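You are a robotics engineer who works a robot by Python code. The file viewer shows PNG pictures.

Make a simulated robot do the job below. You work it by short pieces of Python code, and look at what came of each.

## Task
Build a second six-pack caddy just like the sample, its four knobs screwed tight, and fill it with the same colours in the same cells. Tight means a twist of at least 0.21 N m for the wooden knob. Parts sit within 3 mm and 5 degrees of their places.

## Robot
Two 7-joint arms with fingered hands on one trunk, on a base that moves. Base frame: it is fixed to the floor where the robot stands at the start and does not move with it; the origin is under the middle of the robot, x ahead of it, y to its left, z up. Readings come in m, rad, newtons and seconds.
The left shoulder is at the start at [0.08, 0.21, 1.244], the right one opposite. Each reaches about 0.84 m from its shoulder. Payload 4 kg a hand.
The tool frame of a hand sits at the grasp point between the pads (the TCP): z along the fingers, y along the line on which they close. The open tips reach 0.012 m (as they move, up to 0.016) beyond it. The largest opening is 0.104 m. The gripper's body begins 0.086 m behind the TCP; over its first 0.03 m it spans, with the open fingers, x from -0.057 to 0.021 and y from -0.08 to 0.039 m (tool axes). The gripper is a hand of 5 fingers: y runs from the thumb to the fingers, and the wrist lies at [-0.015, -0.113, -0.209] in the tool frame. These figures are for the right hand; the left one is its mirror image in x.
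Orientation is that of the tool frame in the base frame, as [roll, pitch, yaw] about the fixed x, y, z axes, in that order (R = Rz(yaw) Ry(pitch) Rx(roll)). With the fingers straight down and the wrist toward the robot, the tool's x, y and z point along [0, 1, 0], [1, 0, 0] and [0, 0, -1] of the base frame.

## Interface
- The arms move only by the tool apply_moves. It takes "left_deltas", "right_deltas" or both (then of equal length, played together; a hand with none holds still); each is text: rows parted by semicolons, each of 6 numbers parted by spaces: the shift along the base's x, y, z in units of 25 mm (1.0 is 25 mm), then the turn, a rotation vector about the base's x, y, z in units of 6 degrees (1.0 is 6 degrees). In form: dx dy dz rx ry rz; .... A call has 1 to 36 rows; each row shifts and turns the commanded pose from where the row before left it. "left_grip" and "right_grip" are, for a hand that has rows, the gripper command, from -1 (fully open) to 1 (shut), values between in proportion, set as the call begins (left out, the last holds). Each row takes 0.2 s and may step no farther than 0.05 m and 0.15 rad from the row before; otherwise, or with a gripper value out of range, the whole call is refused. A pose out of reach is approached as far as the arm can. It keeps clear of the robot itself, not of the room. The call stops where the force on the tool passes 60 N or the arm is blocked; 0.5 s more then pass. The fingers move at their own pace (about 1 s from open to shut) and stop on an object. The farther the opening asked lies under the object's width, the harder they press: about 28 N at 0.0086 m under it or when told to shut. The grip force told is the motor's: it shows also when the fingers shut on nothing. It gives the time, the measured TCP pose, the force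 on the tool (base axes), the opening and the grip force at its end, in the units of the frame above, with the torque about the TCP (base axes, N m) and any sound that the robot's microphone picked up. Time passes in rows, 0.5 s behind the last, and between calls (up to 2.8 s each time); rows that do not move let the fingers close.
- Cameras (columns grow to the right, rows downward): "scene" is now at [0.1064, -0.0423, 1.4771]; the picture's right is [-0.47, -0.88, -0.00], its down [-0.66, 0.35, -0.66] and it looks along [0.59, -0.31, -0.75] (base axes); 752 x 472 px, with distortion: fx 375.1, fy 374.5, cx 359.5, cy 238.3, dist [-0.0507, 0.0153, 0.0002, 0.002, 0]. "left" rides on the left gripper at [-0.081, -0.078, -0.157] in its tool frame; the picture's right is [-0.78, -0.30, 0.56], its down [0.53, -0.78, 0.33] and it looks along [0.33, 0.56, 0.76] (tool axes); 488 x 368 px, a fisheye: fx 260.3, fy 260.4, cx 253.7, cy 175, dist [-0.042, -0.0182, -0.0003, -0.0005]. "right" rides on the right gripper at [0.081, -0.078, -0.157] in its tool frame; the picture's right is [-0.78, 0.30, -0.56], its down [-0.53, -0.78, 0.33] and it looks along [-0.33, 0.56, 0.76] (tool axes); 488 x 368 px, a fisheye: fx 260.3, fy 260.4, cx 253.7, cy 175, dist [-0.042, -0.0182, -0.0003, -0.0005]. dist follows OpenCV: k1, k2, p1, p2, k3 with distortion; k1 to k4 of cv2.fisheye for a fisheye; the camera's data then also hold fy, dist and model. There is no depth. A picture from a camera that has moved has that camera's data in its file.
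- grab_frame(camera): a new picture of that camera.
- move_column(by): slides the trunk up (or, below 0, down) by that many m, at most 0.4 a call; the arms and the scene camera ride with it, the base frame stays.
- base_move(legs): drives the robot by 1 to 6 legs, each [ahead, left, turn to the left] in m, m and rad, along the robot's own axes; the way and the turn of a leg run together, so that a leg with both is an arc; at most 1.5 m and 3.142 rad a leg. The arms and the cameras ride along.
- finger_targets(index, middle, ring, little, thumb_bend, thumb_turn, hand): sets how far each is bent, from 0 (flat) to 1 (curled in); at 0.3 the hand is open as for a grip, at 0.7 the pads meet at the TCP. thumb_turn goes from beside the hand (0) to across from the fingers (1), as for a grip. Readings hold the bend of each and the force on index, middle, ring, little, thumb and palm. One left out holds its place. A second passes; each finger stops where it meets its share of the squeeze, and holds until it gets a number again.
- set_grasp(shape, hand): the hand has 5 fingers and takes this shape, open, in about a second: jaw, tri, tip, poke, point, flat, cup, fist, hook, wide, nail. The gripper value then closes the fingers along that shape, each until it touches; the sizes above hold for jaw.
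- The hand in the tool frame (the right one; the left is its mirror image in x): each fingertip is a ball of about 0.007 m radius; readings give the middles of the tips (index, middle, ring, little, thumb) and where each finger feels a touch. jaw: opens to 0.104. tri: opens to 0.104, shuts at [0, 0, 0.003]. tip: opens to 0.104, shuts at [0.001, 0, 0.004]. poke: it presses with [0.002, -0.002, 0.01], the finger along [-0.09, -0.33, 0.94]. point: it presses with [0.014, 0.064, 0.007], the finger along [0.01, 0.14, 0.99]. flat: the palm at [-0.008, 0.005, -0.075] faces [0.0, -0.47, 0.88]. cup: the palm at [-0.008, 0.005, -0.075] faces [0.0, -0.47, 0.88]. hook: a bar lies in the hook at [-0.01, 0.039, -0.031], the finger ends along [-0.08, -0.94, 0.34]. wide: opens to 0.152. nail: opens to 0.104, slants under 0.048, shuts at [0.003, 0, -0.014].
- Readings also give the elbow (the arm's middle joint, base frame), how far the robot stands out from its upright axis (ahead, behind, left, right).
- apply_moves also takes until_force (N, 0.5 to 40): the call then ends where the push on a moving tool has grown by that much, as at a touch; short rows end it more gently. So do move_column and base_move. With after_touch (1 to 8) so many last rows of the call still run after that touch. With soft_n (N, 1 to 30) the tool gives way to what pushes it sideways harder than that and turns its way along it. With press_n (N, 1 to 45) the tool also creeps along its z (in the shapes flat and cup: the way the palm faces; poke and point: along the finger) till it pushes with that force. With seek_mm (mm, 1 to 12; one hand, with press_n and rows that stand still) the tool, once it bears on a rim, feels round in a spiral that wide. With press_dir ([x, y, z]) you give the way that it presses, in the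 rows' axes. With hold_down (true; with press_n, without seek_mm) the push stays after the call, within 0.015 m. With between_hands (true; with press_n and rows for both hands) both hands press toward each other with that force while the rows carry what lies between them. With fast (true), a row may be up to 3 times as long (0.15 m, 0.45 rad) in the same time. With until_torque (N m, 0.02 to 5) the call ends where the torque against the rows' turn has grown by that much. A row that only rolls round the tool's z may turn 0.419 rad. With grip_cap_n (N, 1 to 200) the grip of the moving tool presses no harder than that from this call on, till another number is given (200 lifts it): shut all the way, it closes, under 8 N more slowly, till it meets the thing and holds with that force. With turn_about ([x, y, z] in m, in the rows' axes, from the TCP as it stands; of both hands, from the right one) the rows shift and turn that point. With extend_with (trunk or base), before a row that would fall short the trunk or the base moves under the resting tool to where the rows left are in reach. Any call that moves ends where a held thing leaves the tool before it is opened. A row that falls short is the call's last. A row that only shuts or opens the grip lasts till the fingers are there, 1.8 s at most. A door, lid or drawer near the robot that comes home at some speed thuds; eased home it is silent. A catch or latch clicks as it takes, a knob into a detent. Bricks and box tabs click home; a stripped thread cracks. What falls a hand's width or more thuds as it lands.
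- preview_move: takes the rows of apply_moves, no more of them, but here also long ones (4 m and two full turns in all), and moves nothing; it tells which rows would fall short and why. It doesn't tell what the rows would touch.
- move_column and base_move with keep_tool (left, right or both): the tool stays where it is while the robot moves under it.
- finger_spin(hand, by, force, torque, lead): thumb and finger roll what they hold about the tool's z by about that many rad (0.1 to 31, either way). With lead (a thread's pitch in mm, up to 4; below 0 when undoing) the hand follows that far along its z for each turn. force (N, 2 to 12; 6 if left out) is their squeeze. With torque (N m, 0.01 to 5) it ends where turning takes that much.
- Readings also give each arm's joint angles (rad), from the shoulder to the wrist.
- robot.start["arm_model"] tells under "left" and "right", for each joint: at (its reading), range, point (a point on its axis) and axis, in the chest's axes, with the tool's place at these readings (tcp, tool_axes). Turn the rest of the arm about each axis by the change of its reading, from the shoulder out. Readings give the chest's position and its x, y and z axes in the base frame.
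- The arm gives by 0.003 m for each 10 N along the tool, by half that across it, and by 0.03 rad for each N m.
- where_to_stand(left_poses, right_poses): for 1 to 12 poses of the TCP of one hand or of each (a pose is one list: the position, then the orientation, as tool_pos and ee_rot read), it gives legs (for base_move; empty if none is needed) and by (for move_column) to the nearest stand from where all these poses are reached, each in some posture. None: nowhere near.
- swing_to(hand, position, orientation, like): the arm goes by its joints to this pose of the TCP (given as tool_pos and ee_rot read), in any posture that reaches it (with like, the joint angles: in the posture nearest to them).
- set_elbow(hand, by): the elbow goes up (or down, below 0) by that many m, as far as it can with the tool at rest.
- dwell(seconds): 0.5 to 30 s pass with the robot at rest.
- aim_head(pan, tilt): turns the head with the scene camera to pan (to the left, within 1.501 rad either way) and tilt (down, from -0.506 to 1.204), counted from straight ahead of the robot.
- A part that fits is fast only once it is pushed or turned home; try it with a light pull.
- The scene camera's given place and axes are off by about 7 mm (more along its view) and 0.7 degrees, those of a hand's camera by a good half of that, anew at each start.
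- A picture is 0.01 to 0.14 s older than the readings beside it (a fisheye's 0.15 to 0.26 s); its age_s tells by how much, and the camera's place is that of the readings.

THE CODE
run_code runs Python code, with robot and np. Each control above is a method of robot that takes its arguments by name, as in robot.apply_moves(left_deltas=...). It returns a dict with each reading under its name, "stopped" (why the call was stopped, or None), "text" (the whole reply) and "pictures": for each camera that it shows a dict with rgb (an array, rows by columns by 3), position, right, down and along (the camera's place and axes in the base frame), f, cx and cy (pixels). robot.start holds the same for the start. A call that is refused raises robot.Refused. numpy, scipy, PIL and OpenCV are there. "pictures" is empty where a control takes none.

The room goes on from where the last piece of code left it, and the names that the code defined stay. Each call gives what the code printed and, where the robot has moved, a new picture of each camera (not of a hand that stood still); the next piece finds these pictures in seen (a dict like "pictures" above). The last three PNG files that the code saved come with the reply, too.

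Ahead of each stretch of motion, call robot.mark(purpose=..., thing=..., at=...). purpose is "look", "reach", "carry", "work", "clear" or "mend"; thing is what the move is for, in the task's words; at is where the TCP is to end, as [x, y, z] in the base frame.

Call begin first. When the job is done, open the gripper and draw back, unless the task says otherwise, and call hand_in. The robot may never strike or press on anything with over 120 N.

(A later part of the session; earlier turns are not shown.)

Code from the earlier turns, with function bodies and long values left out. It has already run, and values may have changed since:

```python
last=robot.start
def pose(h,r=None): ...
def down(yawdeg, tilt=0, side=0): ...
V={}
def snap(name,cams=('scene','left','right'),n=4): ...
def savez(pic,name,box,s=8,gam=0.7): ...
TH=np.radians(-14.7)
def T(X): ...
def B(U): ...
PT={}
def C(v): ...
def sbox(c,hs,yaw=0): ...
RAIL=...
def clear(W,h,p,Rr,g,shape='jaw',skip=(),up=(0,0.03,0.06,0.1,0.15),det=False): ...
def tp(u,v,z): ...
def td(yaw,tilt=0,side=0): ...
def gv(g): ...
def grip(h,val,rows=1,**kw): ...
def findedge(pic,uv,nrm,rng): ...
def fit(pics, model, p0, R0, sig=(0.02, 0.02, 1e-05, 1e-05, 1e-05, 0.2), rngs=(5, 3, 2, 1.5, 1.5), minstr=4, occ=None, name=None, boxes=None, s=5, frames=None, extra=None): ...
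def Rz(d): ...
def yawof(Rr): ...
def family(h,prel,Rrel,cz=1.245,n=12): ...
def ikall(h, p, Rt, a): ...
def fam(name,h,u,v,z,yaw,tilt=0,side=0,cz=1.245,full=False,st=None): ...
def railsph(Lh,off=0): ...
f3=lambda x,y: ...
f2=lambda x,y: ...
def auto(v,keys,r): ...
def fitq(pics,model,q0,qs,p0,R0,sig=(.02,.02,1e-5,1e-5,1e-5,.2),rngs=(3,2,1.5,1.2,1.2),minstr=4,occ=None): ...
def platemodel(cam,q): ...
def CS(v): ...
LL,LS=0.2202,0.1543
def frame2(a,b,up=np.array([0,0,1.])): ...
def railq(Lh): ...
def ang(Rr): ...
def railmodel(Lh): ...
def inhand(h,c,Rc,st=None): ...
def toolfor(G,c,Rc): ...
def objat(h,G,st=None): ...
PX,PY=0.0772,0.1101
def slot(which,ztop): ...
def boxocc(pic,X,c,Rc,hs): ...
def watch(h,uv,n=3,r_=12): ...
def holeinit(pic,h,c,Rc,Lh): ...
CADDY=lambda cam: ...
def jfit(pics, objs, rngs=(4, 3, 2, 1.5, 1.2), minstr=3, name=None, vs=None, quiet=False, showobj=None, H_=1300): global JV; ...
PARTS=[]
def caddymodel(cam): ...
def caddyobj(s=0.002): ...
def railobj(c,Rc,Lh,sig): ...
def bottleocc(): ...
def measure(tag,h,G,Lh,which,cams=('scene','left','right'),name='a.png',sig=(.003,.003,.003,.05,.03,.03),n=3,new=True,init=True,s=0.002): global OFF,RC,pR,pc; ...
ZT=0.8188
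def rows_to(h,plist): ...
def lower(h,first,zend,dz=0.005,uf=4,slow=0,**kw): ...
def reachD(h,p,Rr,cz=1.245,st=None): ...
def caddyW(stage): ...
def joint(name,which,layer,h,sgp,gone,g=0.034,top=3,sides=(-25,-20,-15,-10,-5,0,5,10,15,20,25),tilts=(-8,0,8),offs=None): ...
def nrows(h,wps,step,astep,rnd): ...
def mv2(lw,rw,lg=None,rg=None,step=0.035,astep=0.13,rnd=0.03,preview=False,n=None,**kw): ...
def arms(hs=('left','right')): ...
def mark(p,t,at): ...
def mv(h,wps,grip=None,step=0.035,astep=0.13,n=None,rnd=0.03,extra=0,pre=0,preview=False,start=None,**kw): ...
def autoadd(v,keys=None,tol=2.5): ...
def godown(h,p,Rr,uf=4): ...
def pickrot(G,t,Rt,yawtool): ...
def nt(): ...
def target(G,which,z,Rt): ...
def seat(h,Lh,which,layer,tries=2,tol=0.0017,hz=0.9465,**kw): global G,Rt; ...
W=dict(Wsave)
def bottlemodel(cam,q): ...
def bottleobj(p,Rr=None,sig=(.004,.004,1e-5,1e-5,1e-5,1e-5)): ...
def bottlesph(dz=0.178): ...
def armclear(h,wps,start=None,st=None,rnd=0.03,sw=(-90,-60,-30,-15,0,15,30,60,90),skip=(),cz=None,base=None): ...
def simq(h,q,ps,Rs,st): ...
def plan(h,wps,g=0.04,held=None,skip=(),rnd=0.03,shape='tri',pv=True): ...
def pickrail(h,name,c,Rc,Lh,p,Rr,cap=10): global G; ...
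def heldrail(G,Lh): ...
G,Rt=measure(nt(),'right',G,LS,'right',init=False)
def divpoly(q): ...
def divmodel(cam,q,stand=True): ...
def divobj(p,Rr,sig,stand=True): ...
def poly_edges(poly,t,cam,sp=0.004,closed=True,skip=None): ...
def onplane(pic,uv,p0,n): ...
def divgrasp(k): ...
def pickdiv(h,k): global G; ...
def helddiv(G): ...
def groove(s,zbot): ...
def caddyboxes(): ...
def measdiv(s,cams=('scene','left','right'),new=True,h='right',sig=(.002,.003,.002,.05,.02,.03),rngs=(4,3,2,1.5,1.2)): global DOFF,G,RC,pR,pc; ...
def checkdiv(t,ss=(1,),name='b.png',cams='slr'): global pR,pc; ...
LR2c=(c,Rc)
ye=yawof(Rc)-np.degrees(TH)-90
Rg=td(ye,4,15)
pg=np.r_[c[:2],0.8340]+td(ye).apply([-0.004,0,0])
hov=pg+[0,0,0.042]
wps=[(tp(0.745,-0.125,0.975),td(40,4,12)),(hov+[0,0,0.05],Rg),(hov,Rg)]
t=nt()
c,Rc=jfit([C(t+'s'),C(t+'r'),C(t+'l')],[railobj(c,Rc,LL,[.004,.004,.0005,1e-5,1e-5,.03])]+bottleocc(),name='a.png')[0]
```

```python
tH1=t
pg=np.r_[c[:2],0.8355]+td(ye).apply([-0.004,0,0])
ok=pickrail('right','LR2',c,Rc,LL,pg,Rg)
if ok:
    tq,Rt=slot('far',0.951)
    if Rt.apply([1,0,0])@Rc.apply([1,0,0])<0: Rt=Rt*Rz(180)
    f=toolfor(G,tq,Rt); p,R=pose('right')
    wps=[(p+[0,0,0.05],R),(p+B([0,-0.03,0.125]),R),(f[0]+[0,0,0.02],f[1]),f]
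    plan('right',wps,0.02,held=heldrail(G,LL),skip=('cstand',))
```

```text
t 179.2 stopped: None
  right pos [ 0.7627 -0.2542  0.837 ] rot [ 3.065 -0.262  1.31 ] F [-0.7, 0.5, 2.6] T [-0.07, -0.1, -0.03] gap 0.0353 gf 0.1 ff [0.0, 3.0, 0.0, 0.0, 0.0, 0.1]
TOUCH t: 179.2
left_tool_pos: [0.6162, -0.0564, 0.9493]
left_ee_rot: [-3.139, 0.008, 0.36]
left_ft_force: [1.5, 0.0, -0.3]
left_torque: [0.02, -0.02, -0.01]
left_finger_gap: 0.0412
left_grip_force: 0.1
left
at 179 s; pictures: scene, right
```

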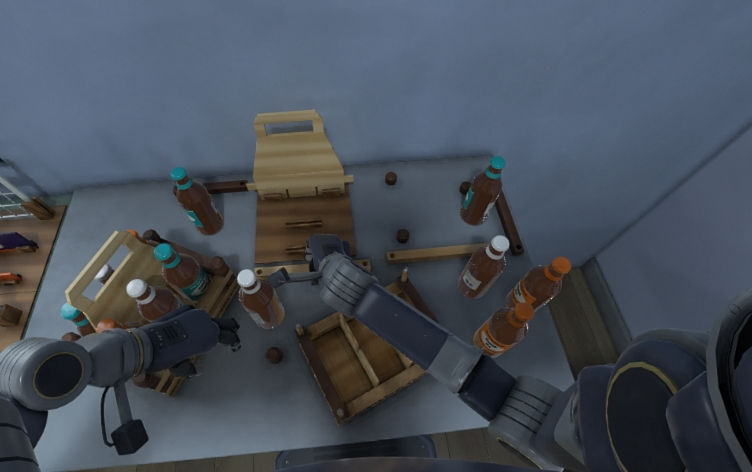

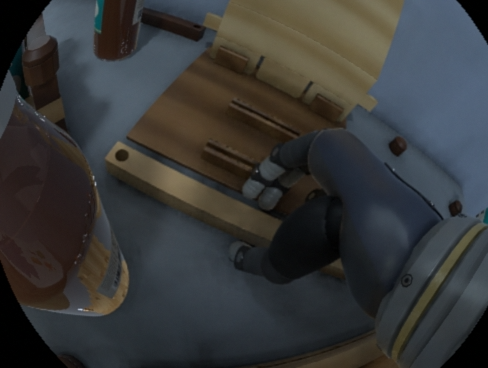

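```python
print(last['right_touch']); print([k for k in last.keys() if k.startswith('right')])
ft=np.array(last['right_fingertips']); print(T(ft).round(4))
print(T(pose('right')[0]),T(pg))
```

```text
[None, [-0.0097, 0.0444, -0.0006], None, None, None]
['right_tool_pos', 'right_ee_rot', 'right_ft_force', 'right_torque', 'right_finger_gap', 'right_grip_force', 'right_shape', 'right_bend', 'right_finger forces', 'right_fingertips', 'right_touch', 'right_joint angles', 'right_elbow', "right joints allow a turn about the tool's z of"]
[[ 0.0022  0.0265  0.0044]
 [-0.0152  0.0211  0.0039]
 [-0.0215 -0.0133 -0.0554]
 [-0.0326 -0.0167 -0.0619]
 [ 0.0055 -0.025   0.0028]]
[ 0.8022 -0.0523  0.837 ] [ 0.8027 -0.0542  0.8355]
at 179 s; pictures: none, as the robot has not moved
```

```python
h='right'
grip(h,1.0,grip_cap_n=10); print(last[h+'_touch'])
t=nt(); snap(t,('scene',h,'left'),3)
c,Rc=jfit([C(t+'s'),C(t+'r'),C(t+'l')],[railobj(c,Rc,LL,[.003,.003,.001,.02,1e-5,.03])]+bottleocc(),name='a.png')[0]
G=inhand(h,c,Rc); print(G[0],ang(G[1])); W.pop('LR2',None)
tq,Rt=slot('far',0.951)
if Rt.apply([1,0,0])@Rc.apply([1,0,0])<0: Rt=Rt*Rz(180)
f=toolfor(G,tq,Rt); p,R=pose('right')
wps=[(p+[0,0,0.05],R),(p+B([0,-0.03,0.125]),R),(f[0]+[0,0,0.02],f[1]),f]
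plan('right',wps,0.02,held=heldrail(G,LL),skip=('cstand','cstand1'))
```

```text
t 180.9 stopped: None
  right pos [ 0.7631 -0.2552  0.8362] rot [ 3.069 -0.262  1.309] F [0.3, -0.3, -0.6] T [0.02, -0.01, -0.05] gap 0.0142 gf 10.0 ff [5.3, 5.1, 0.0, 0.1, 10.1, 0.0]
[[0.0091, 0.0081, 0.0044], [-0.0086, 0.0086, 0.0037], None, None, [0.0001, -0.0123, 0.0023]]
 obj 0 dx [-0.4  1.5  0.1 -1.1 -0.   1.4] sd [0.9 0.9 0.8 0.7 0.  0.2] [('s', 18, 0.17), ('r', 93, 0.13), ('l', 84, 0.19)]
[ 0.0035 -0.0013 -0.0032] [-176.7   -14.94   -1.61]
hand clear [(19, 'bW2', 0), (49, 'cp5', 26), (51, 'cp4', 26), (64, 'tC', 26)] of 27
held clear [(3, 'bW2', 18), (3, 'tC', 26), (4, 'tB', 26), (26, 'sample', 3)]
arm clear [(83, 'tD'), (87, 'bO2'), (89, 'cp4')] end q [ 0.44 -0.36 -0.63  2.08  0.19 -1.16 -0.22] elbow [ 0.32 -0.27  1.06]
9 every row is in reach
at 181 s; pictures: scene, right, a.png
```

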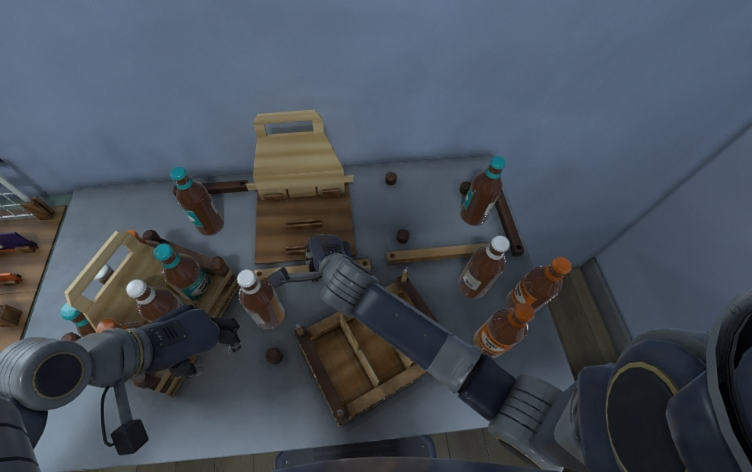

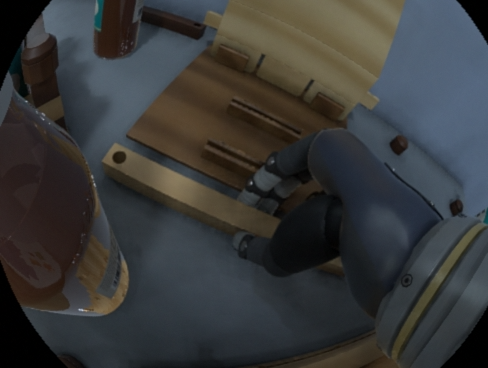

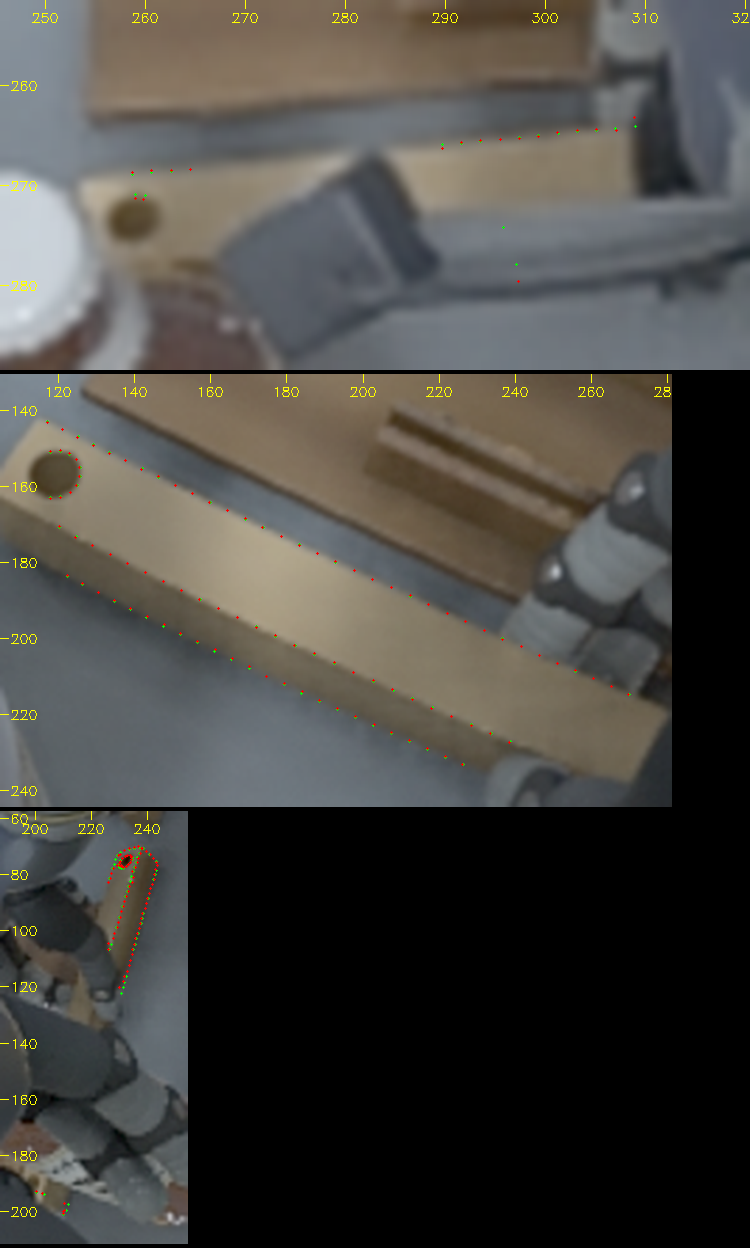

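```python
wps=[(p+[0,0,0.05],R),(p+B([-0.012,-0.075,0.135]),R),(f[0]+B([0.012,-0.015,0.025]),f[1]),f]
if plan('right',wps,0.02,held=heldrail(G,LL),skip=('cstand','cstand1')):
    pass
```

```text
hand clear [(19, 'bW2', 0), (49, 'cp5', 29), (51, 'cp4', 29), (64, 'tC', 29)] of 30
held clear [(3, 'tC', 29), (4, 'tB', 29), (26, 'sample', 3), (32, 'bW2', 20)]
arm clear [(83, 'tD'), (87, 'bO2'), (89, 'cp4')] end q [ 0.46 -0.36 -0.64  2.08  0.19 -1.16 -0.23] elbow [ 0.32 -0.26  1.06]
10 every row is in reach
at 181 s; pictures: scene
```

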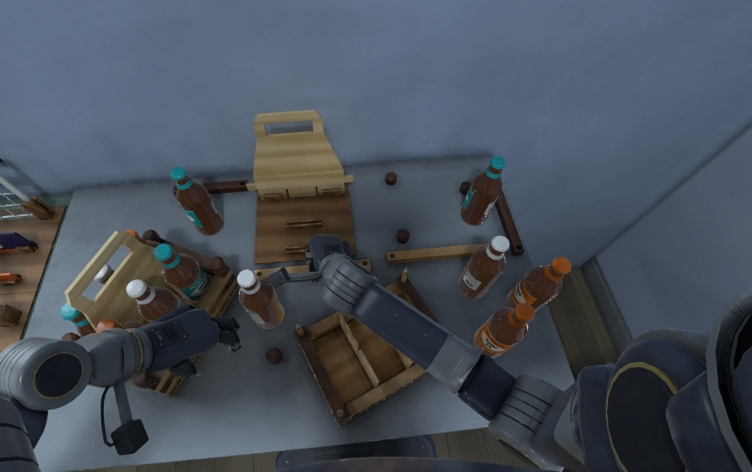

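```python
mark('carry','long rail',target(G,'far',0.8895,Rt)[0])
mv('right',wps,step=0.025,astep=0.09)
G,Rt=measure(nt(),'right',G,LL,'far',init=True)
```

```text
t 184.4 stopped: None
  right pos [ 0.6457 -0.3014  0.9477] rot [ 3.086 -0.26   1.698] F [0.0, -0.6, -0.3] T [0.0, 0.06, -0.01] gap 0.013 gf 9.7 ff [5.3, 4.9, 0.0, 0.1, 10.1, 0.0]
 obj 0 dx [-0.6  0.3 -0.6 -0.6  0.1 -1.1] sd [0.6 0.9 1.3 0.6 0.7 0.4] [('s', 85, 0.17), ('l', 134, 0.27), ('r', 115, 0.17)]
 obj 1 dx [ 0.7 -0.2  0.   0.  -0.  -0. ] sd [0.7 0.6 0.  0.  0.  0.1] [('s', 581, 0.34), ('l', 563, 0.38), ('r', 542, 0.35)]
rail [ 0.644  -0.3018  0.951 ] [-0.77  0.24 97.92] plate [ 0.5688 -0.3118  0.8306] 8.08
 hole bottom vs post (along,across,z) [-0.7  0.8] 0.9305
 hole bottom vs post (along,across,z) [-0.7  1.4] 0.9314
at 184 s; pictures: scene, right, a.png
```

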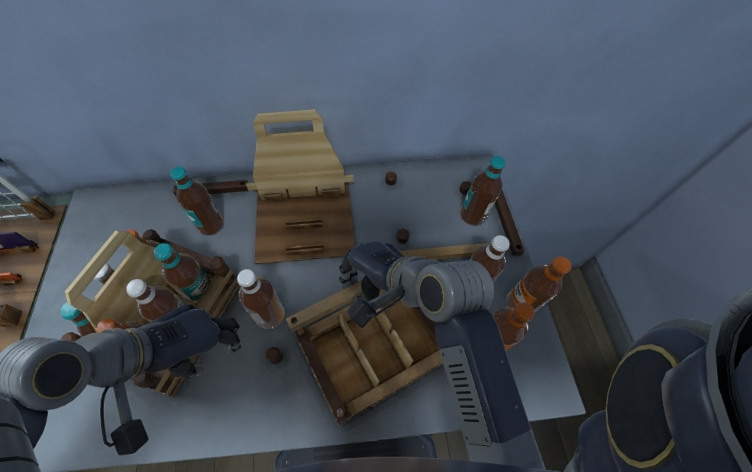

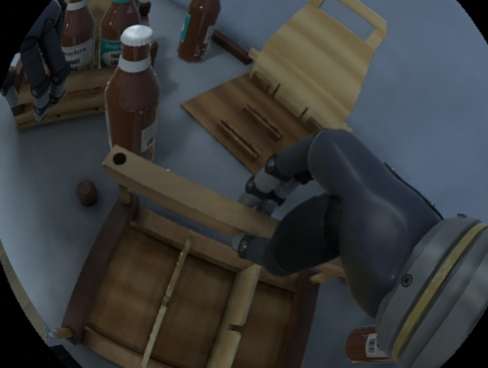

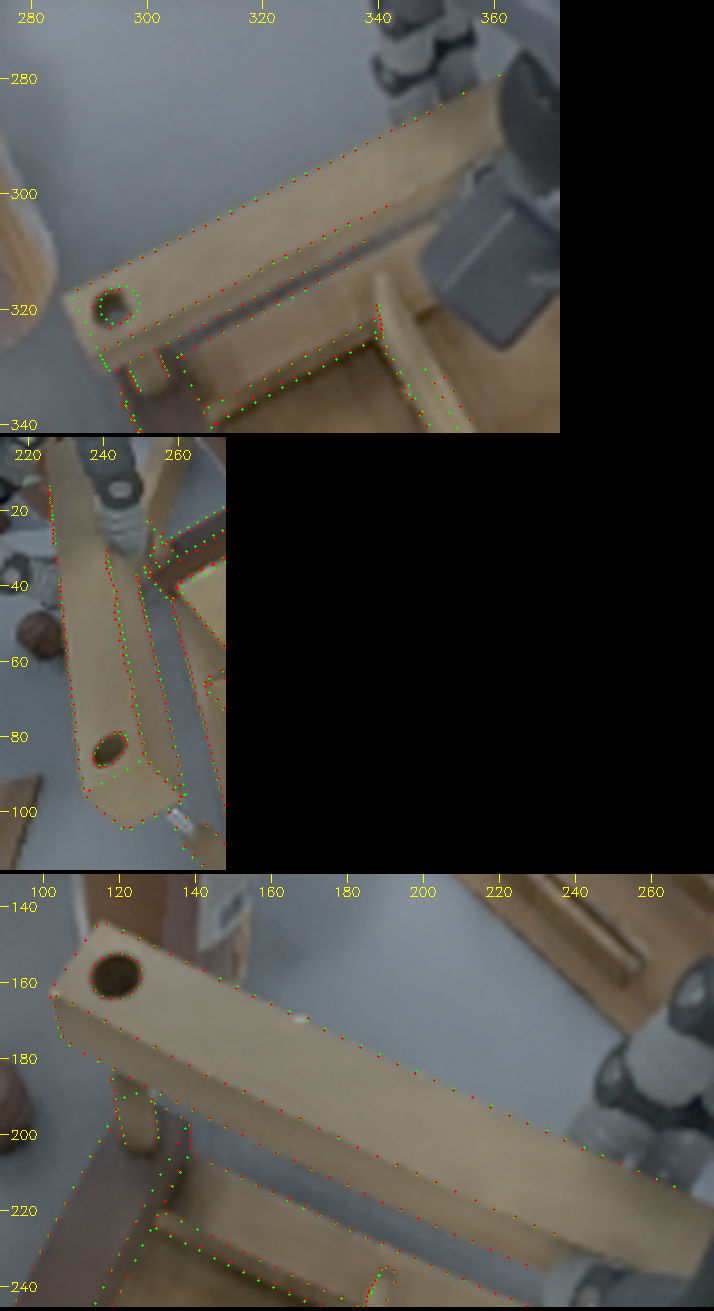

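```python
r=seat('right',LL,'far',3)
```

```text
t 188.2 stopped: stopped in row 16 (right hand): the force on the tool changed by as much as was asked; the commanded pose now lies on the row's line, as far along as the tool got
  right pos [ 0.6475 -0.3029  0.8886] rot [ 3.095 -0.264  1.695] F [0.0, 0.4, 0.2] T [0.01, -0.03, 0.04] gap 0.0136 gf 9.7 ff [5.6, 5.1, 0.0, 0.0, 10.7, 0.0]
rail top [ 0.6458 -0.3033  0.8919] want 0.8895
at 188 s; pictures: scene, right
```

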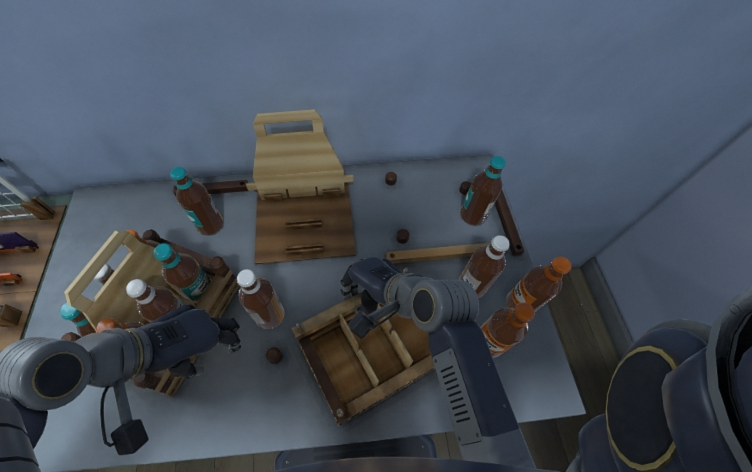

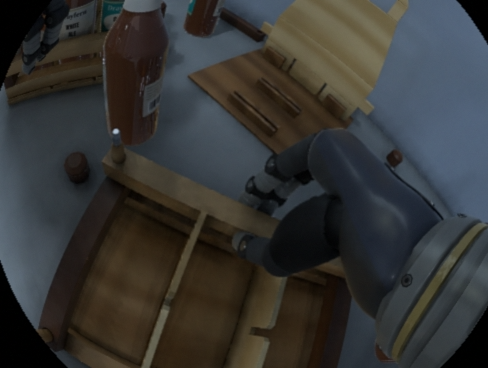

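```python
t=nt(); G,Rt=measure(t,'right',G,LL,'far',init=False)
c,Rc=frame2(PT['LR3r'],PT['LR3l'])
c,Rc=jfit([C(tH1+'s'),C(t+'s'),C(t+'l')],[railobj(c,Rc,LL,[.004,.004,.0005,1e-5,1e-5,.03])]+bottleocc(),name='b.png')[0]
print(T(c),yawof(Rc)-np.degrees(TH)); LR3c=(c,Rc)
PARTS.append(([PX,0,0.05],[0.01,PY+0.0107,0.01])); caddyboxes()
ye=yawof(Rc)-np.degrees(TH)-90
Rg=td(ye,0,-15); pg=np.r_[c[:2],0.8345]+td(ye).apply([0.006,0,0]); hov=pg+[0,0,0.042]
print(clear(W,'right',T(pg),down(ye,0,-15),0.036,'tri',skip=('LR3',),det=True))
p,R=pose('right')
wps=[(p+[0,0,0.06],R),(tp(0.80,-0.25,0.965),td(8,0,-8)),(hov+[0,0,0.04],Rg),(hov,Rg)]
plan('right',wps,0.036,skip=('LR3','cp6'))
```

```text
obj 0 dx [ 1.4  0.4 -1.9  0.7 -0.4  0. ] sd [0.6 0.9 1.4 0.6 0.7 0.3] [('s', 102, 0.18), ('l', 106, 0.19), ('r', 96, 0.14)]
 obj 1 dx [-0.2 -1.2  0.   0.  -0.  -0. ] sd [0.7 0.6 0.  0.  0.  0.1] [('s', 530, 0.35), ('l', 462, 0.4), ('r', 350, 0.45)]
rail [ 0.6453 -0.302   0.8899] [ 0.44 -0.37 97.91] plate [ 0.5688 -0.313   0.8306] 8.06
 hole bottom vs post (along,across,z) [ 0.3 -0.2] 0.8707
 hole bottom vs post (along,across,z) [0.3 0.4] 0.8692
 obj 0 dx [-0.1 -0.8 -0.  -0.  -0.   0.2] sd [1.4 1.3 0.5 0.  0.  0.2] [('s', 164, 0.15), ('s', 147, 0.15), ('l', 19, 0.48)]
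[ 0.8129 -0.33    0.8402] 89.6452698079752
[(16, 'bW1'), (40, 'tC'), (42, 'k2'), (57, 'bT1')]
hand clear [(17, 'cp5', 0), (24, 'cp4', 0), (28, 'bW1', 34), (28, 'tC', 17)] of 35
arm clear [(53, 'bO2'), (71, 'bW1'), (99, 'tD')] end q [ 0.55 -0.06 -0.62  1.72 -0.32 -1.04  0.04] elbow [ 0.4  -0.3   1.03]
12 every row is in reach
at 188 s; pictures: scene, a.png, b.png
```

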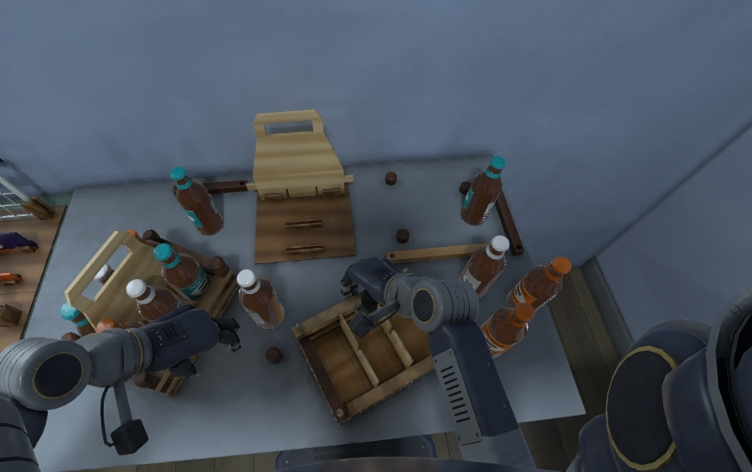

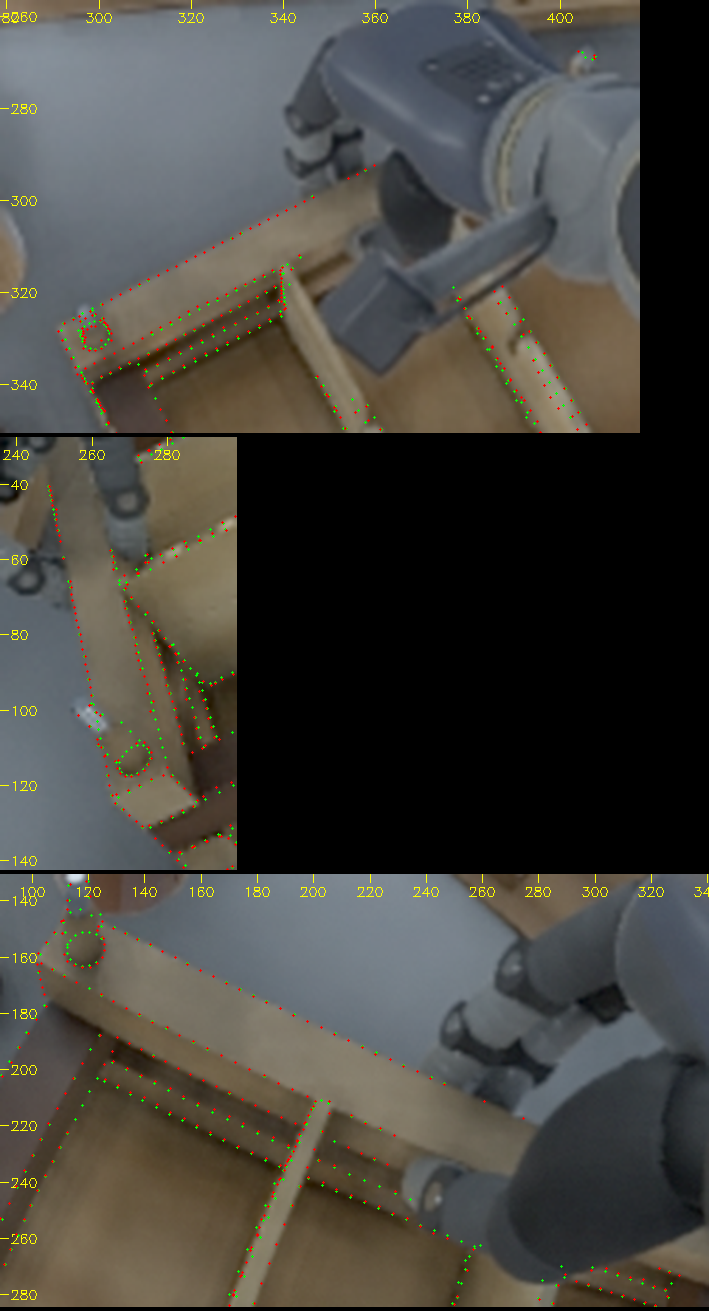

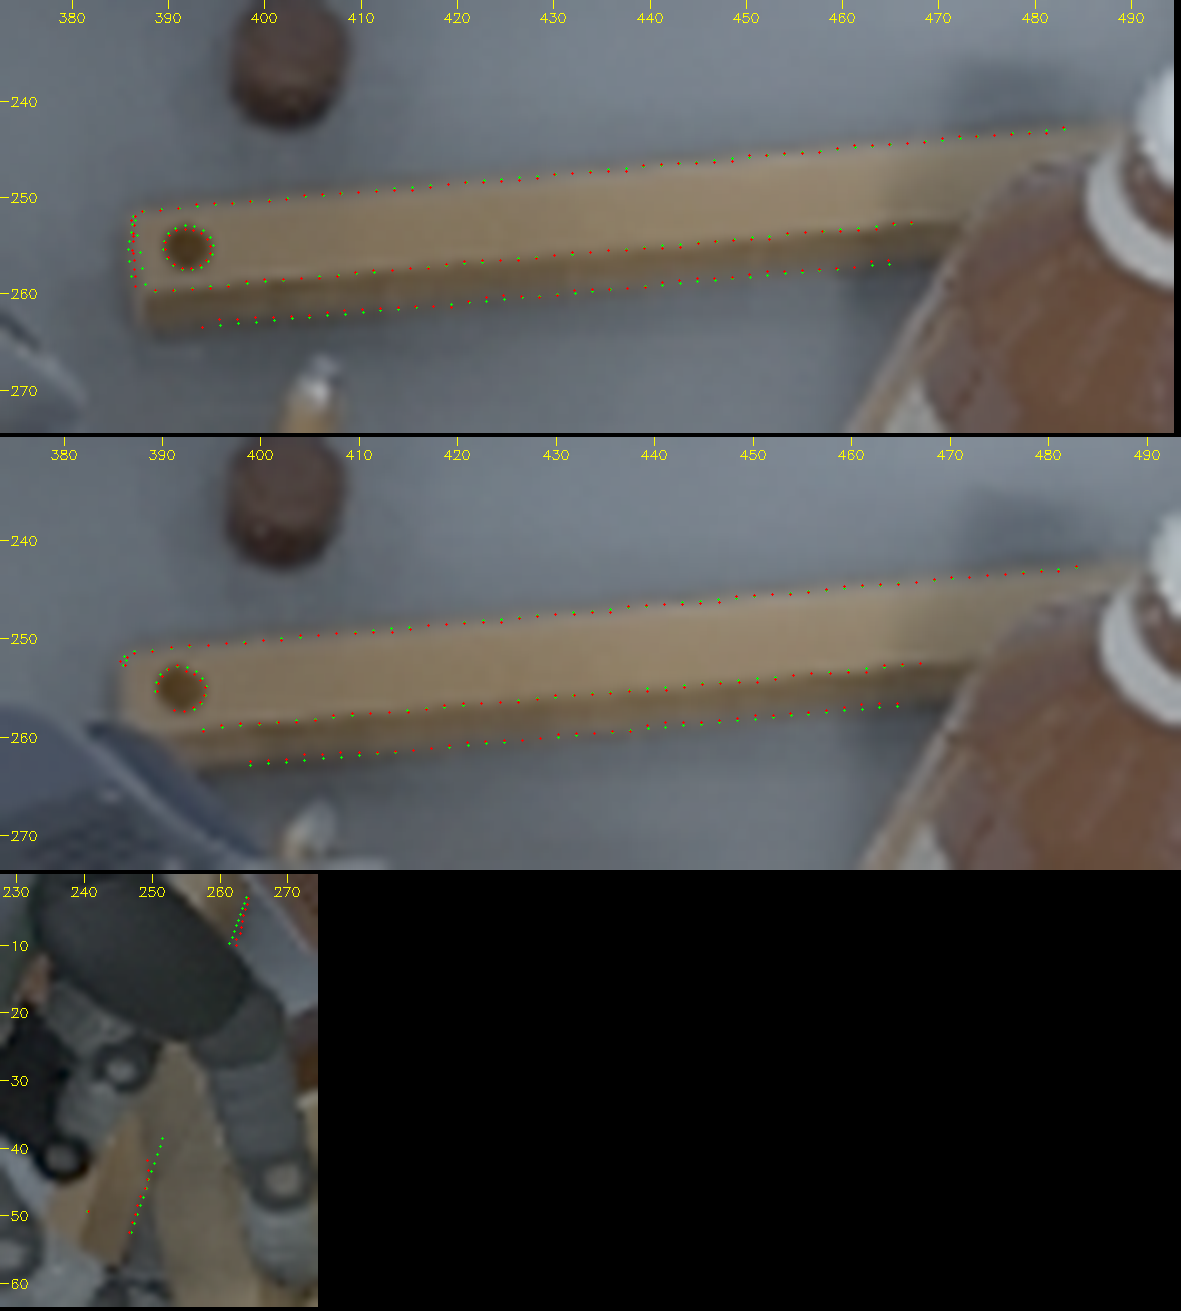

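```python
mark('clear','long rail',p+[0,0,0.06])
grip('right',gv(0.036))
mark('reach','long rail',pg)
mv('right',wps)
t=nt(); snap(t,n=3)
c,Rc=jfit([C(t+'s'),C(t+'r')],[railobj(c,Rc,LL,[.003,.003,.0005,1e-5,1e-5,.02])]+bottleocc(),name='a.png')[0]
print(T(c),yawof(Rc)-np.degrees(TH))
```

```text
t 189.7 stopped: None
  right pos [ 0.6476 -0.3026  0.8884] rot [ 3.095 -0.263  1.692] F [-0.1, -0.5, 0.4] T [0.0, 0.0, 0.0] gap 0.0358 gf 0.1 ff [0.1, 0.0, 0.0, 0.1, 0.1, 0.1]
t 192.6 stopped: None
  right pos [ 0.7045 -0.519   0.8746] rot [-3.134  0.26   1.317] F [-0.5, -0.7, 0.0] T [-0.02, 0.0, -0.02] gap 0.0358 gf 0.1 ff [0.1, 0.0, 0.0, 0.0, 0.1, 0.0]
 obj 0 dx [-0.   1.6 -0.1 -0.   0.  -0. ] sd [0.9 1.  0.5 0.  0.  0.2] [('s', 27, 0.19), ('r', 159, 0.35)]
[ 0.8113 -0.33    0.8401] 89.6429548579954
at 193 s; pictures: scene, right, a.png
```

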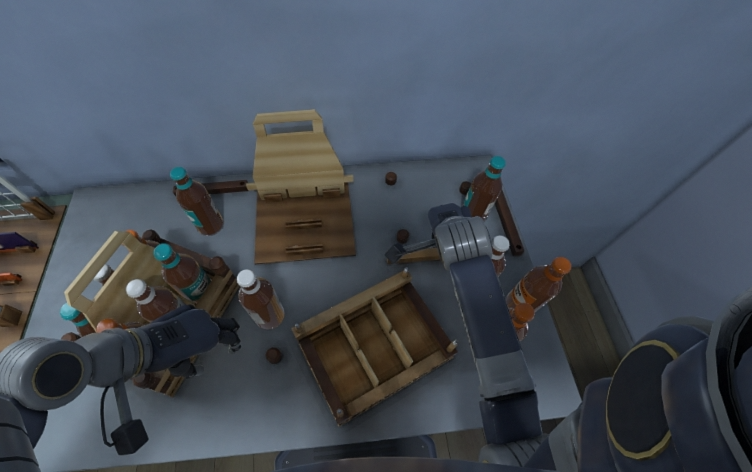

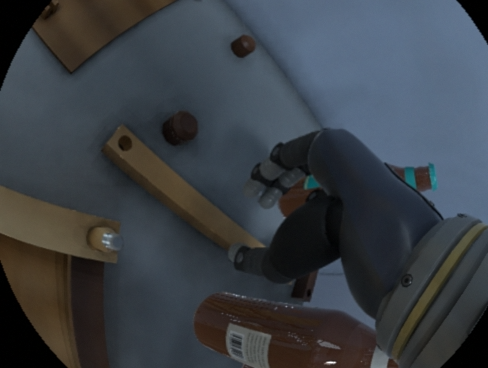

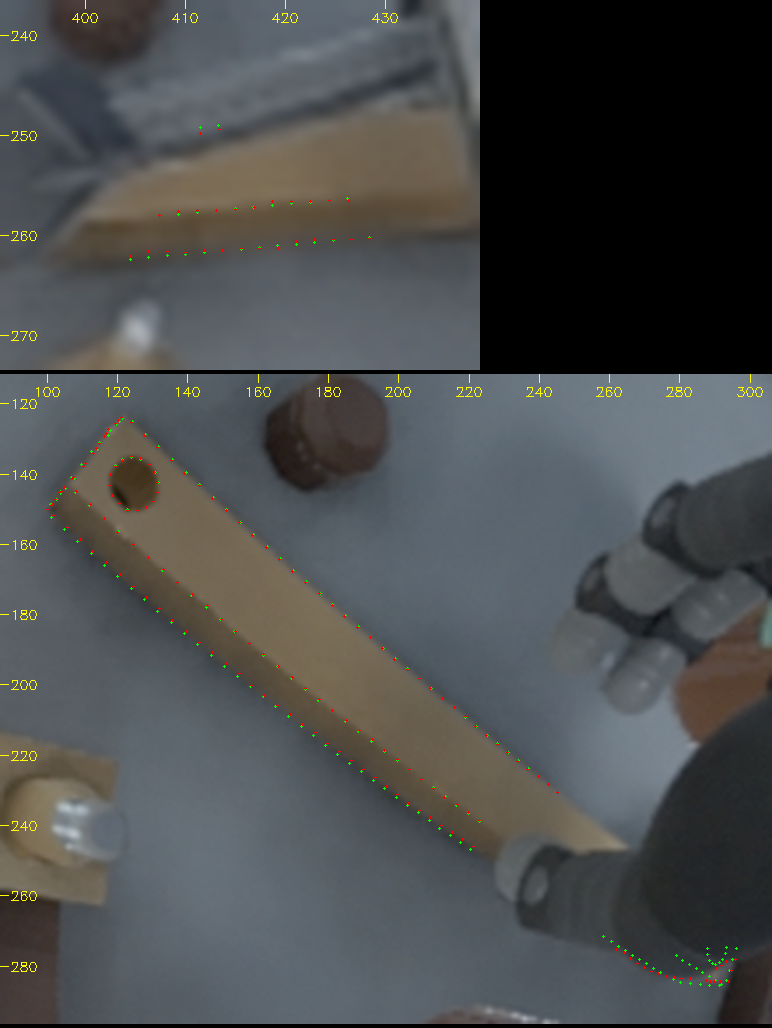

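```python
tK2=t
c=(c+LR3c[0])/2
pg=np.r_[c[:2],0.8345]+td(ye).apply([0.005,0,0])
ok=pickrail('right','LR3',c,Rc,LL,pg,Rg)
if ok:
    tq,Rt=slot('near',0.951)
    if Rt.apply([1,0,0])@Rc.apply([1,0,0])<0: Rt=Rt*Rz(180)
    f=toolfor(G,tq,Rt); p,R=pose('right')
    wps=[(p+[0,0,0.05],R),(p+B([0,0.02,0.135]),R),(tp(0.785,-0.175,0.975),R),(tp(0.66,-0.165,0.975),Rz(8)*R),(f[0]+[0,0,0.022],f[1]),f]
    plan('right',wps,0.02,held=heldrail(G,LL))
```

```text
t 194.5 stopped: None
  right pos [ 0.7013 -0.5203  0.8357] rot [-3.141  0.263  1.309] F [-0.7, -0.7, 0.1] T [0.01, -0.01, 0.05] gap 0.0358 gf 0.0 ff [0.0, 0.1, 0.1, 0.1, 0.1, 0.0]
t 196.2 stopped: None
  right pos [ 0.7013 -0.5202  0.8359] rot [-3.141  0.263  1.308] F [-0.3, 0.0, -0.2] T [-0.02, 0.01, 0.02] gap 0.0153 gf 10.1 ff [4.3, 4.2, 0.0, 0.0, 8.5, 0.1]
[[0.0083, 0.0098, 0.0038], [-0.0079, 0.0112, 0.0036], None, None, [-0.0001, -0.0101, 0.0037]]
 obj 0 dx [ 0.2  1.1  0.2  0.   0.  -0.5] sd [0.8 0.9 0.7 0.6 0.  0.2] [('s', 22, 0.15), ('r', 156, 0.19)]
[-0.0056  0.0007 -0.003 ] [-179.89   15.05    0.49]
hand clear [(14, 'bW1', 0), (41, 'tC', 0), (43, 'cp4', 51), (46, 'k2', 0)] of 52
held clear [(3, 'tD', 51), (4, 'tA', 51), (27, 'k2', 0), (31, 'DR4', 0)]
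arm clear [(40, 'bO2'), (48, 'bW1'), (74, 'tD')] end q [-0.37 -0.85 -0.6   2.29 -0.95 -1.04  0.46] elbow [ 0.22 -0.4   1.15]
18 every row is in reach
at 196 s; pictures: scene, right, a.png
```

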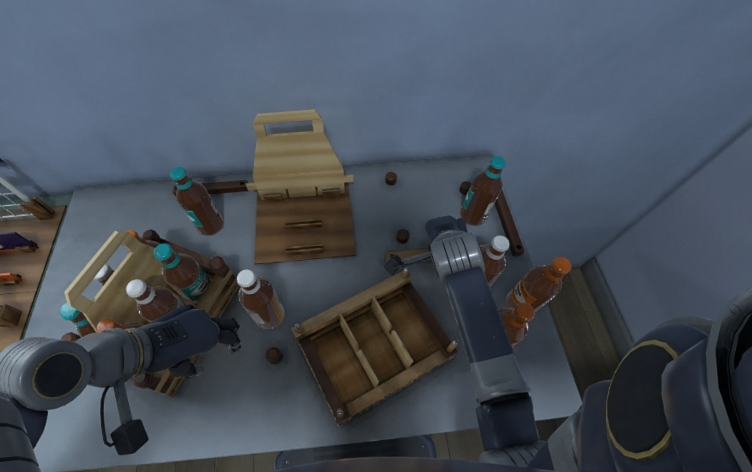

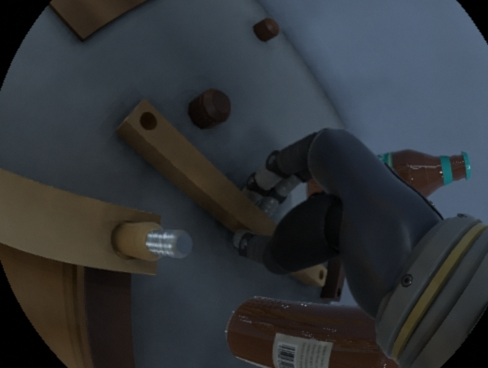

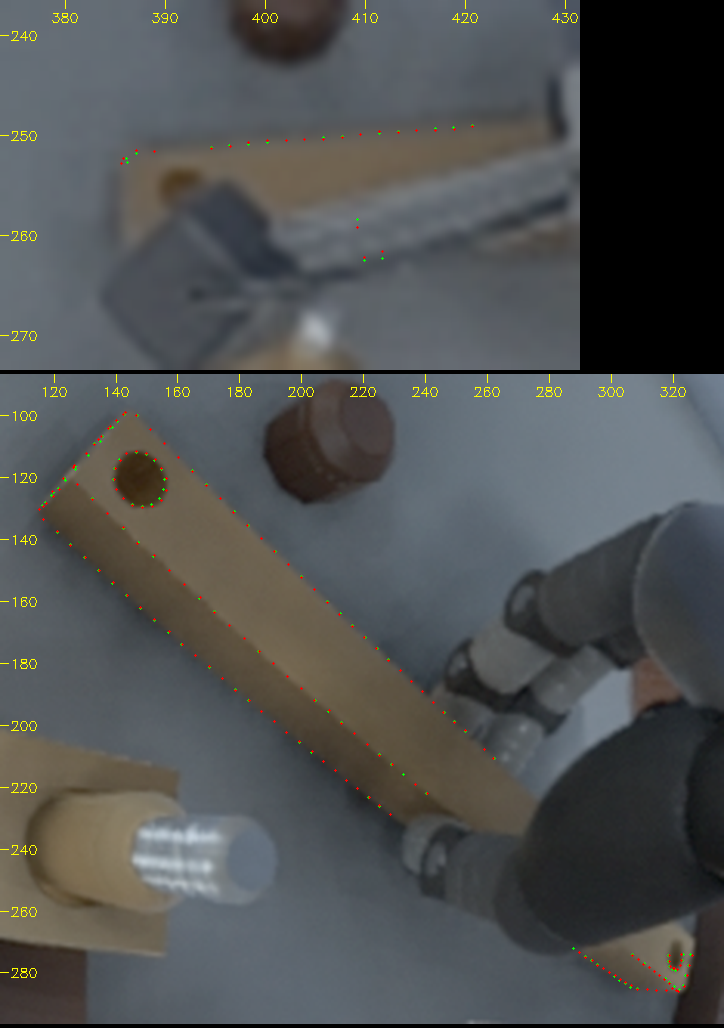

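```python
tK3=[k for k in V][-1][:-1]
mark('carry','long rail',target(G,'near',0.8895,Rt)[0])
mv('right',wps,step=0.028,astep=0.09)
G,Rt=measure(nt(),'right',G,LL,'near',init=True)
```

```text
t 201.8 stopped: None
  right pos [ 0.4926 -0.3206  0.947 ] rot [3.137 0.267 1.715] F [0.0, 0.9, -1.4] T [0.0, 0.0, -0.02] gap 0.0152 gf 9.8 ff [4.1, 4.4, 0.0, 0.1, 8.5, 0.0]
 obj 0 dx [ 0.4  0.3 -0.9  0.8  0.2 -0.6] sd [0.5 0.6 0.3 0.6 0.1 0.1] [('s', 144, 0.2), ('l', 73, 0.18), ('r', 148, 0.25)]
 obj 1 dx [ 0.7 -0.3  0.   0.  -0.  -0.1] sd [0.6 0.6 0.  0.  0.  0.1] [('s', 686, 0.3), ('l', 659, 0.33), ('r', 753, 0.39)]
rail [ 0.4939 -0.3262  0.9505] [ 0.49  0.45 98.3 ] plate [ 0.5695 -0.3132  0.8306] 7.98
 hole bottom vs post (along,across,z) [-2.6  0.2] 0.9297
 hole bottom vs post (along,across,z) [-2.6 -1. ] 0.9314
at 202 s; pictures: scene, right, a.png
```

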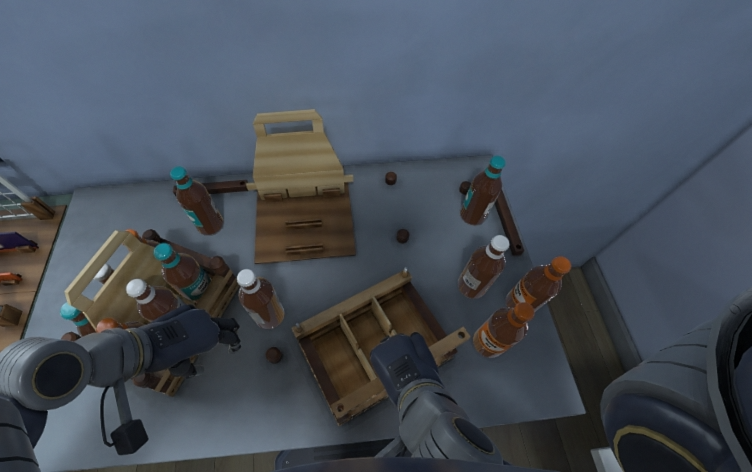

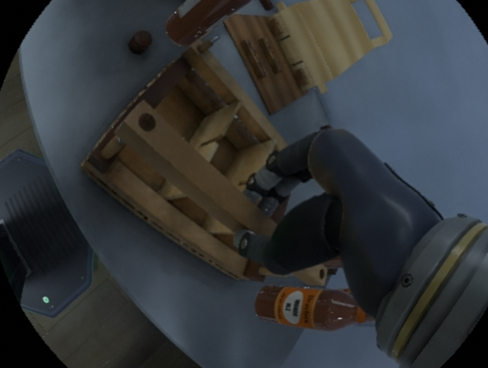

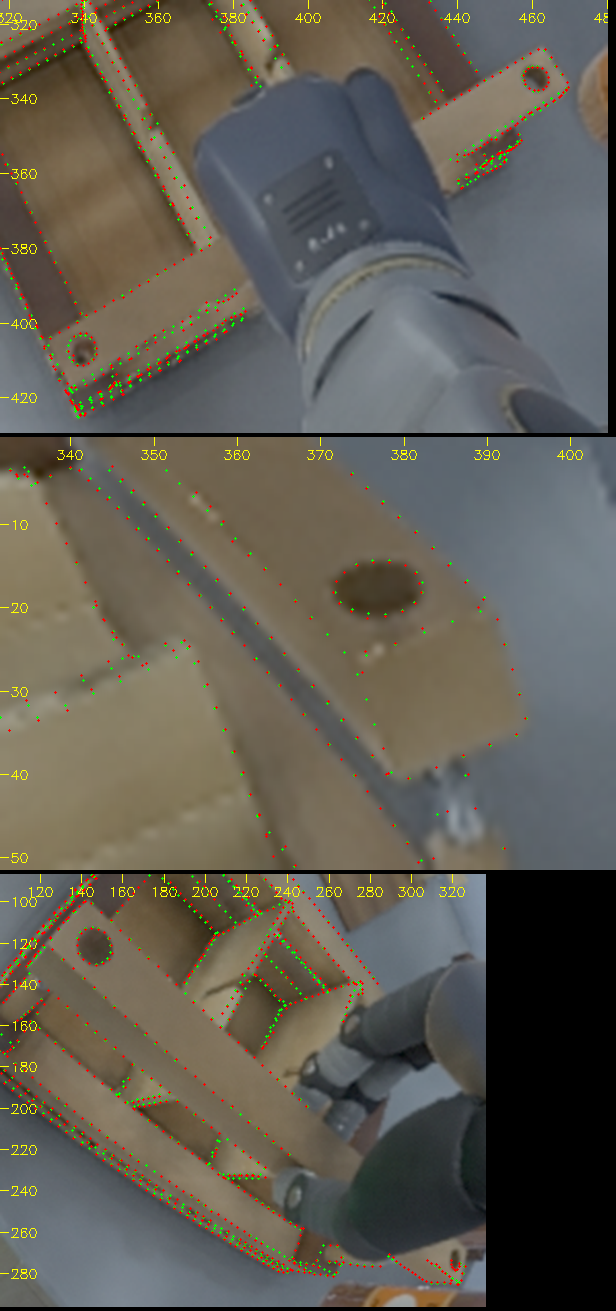

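```python
r=seat('right',LL,'near',3)
```

```text
t 202.6 stopped: None
  right pos [ 0.4921 -0.3173  0.9426] rot [3.134 0.255 1.706] F [0.4, 0.5, -0.5] T [0.0, 0.0, 0.0] gap 0.0151 gf 9.3 ff [4.7, 4.1, 0.0, 0.1, 8.8, 0.0]
 obj 0 dx [ 0.5 -0.1  0.5  0.2  0.1  0.2] sd [0.6 0.6 0.4 0.6 0.1 0.1] [('s', 147, 0.27), ('l', 78, 0.19), ('r', 151, 0.29)]
 obj 1 dx [-0.1  0.6  0.   0.  -0.  -0.1] sd [0.6 0.6 0.  0.  0.  0.1] [('s', 685, 0.28), ('l', 643, 0.35), ('r', 710, 0.39)]
rail [ 0.4933 -0.3225  0.9465] [ 0.53 -0.13 98.01] plate [ 0.5693 -0.3126  0.8306] 7.85
 hole bottom vs post (along,across,z) [ 0.6 -0.1] 0.9268
 hole bottom vs post (along,across,z) [ 0.6 -0.7] 0.9263
t 206.3 stopped: stopped in row 15 (right hand): the force on the tool changed by as much as was asked; the commanded pose now lies on the row's line, as far along as the tool got
  right pos [ 0.4916 -0.3186  0.8883] rot [3.126 0.26  1.705] F [1.0, -0.3, 1.3] T [0.0, -0.03, -0.03] gap 0.0148 gf 10.2 ff [5.2, 4.1, 0.0, 0.1, 9.2, 0.0]
rail top [ 0.4928 -0.3238  0.8922] want 0.8895
at 206 s; pictures: scene, right, a.png
```

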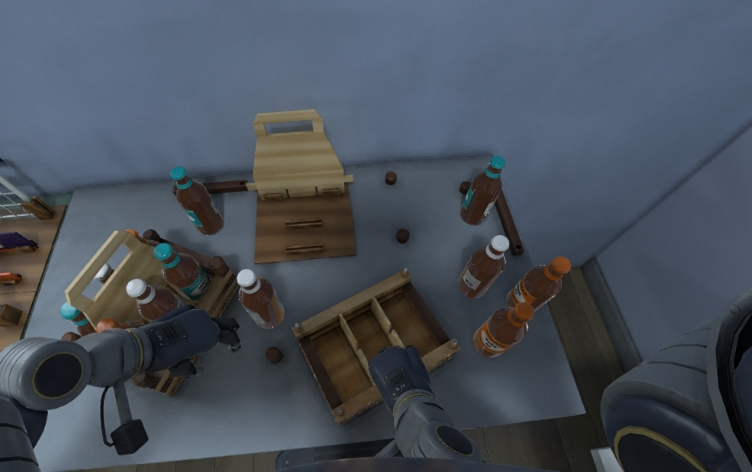

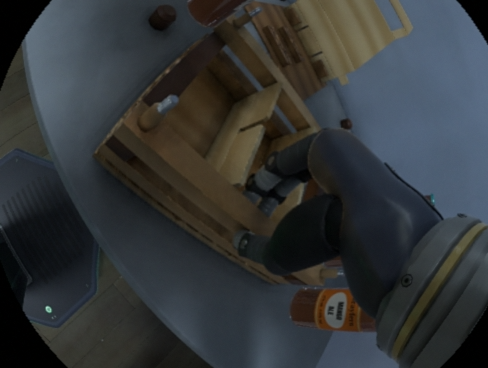

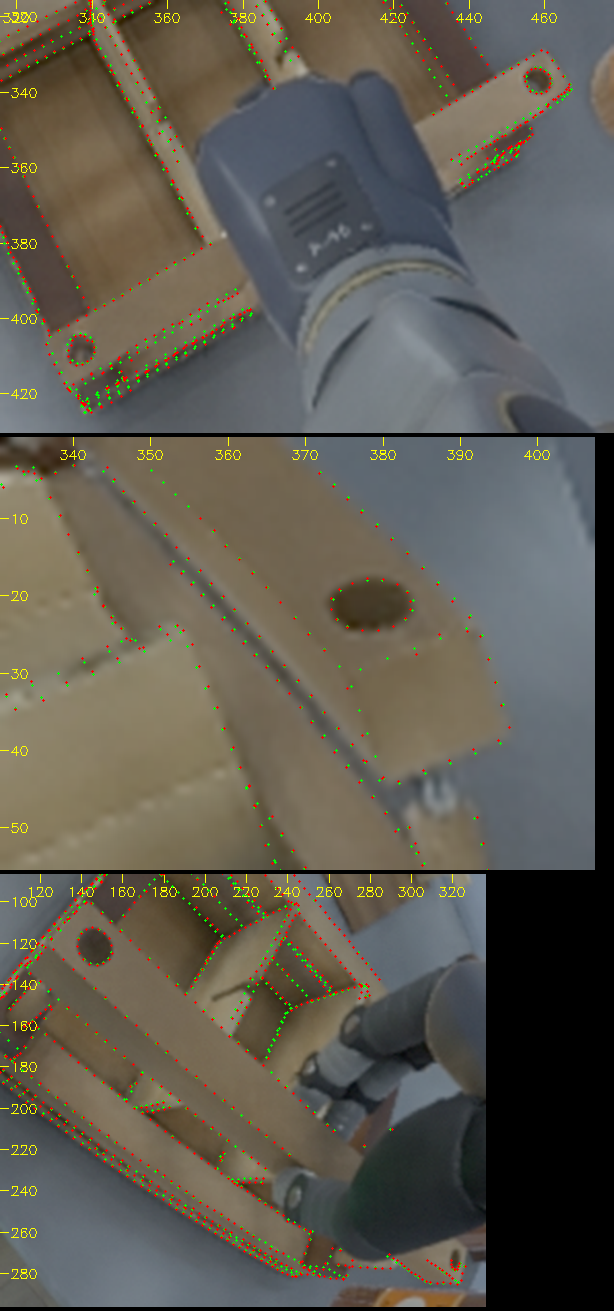

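```python
t=nt(); G,Rt=measure(t,'right',G,LL,'near',init=False,name=None)
PARTS.append(([-PX,0,0.05],[0.01,PY+0.0107,0.01])); caddyboxes()
print([k for k in V][-30:],tH1,tK2,tK3)
pr=C(tH1+'r'); savez(pr,'a.png',(180,0,400,150),5,0.7)
pr2=C('49r') if '49r' in V else None
savez(C(t+'s'),'b.png',(235,100,365,210),9,0.7)
```

```text
obj 0 dx [ 0.2  0.2 -1.4 -0.5 -0.1  0. ] sd [0.6 0.6 0.4 0.6 0.2 0.1] [('s', 147, 0.34), ('l', 84, 0.18), ('r', 110, 0.19)]
 obj 1 dx [0.3 0.1 0.  0.  0.  0.1] sd [0.6 0.6 0.  0.  0.  0.1] [('s', 665, 0.33), ('l', 571, 0.36), ('r', 626, 0.36)]
rail [ 0.4926 -0.3236  0.8908] [-0.45  0.1  98.11] plate [ 0.5696 -0.3125  0.8306] 7.99
 hole bottom vs post (along,across,z) [-0.4  0.7] 0.8706
 hole bottom vs post (along,across,z) [-0.4  0.2] 0.871
['44r', '45s', '45l', '45r', '46s', '46l', '46r', '47s', '47r', '47l', '48s', '48l', '48r', '49s', '49l', '49r', '50s', '50l', '50r', '51s', '51r', '52s', '52l', '52r', '53s', '53l', '53r', '54s', '54l', '54r'] 46 50 51
at 206 s; pictures: a.png, b.png
```

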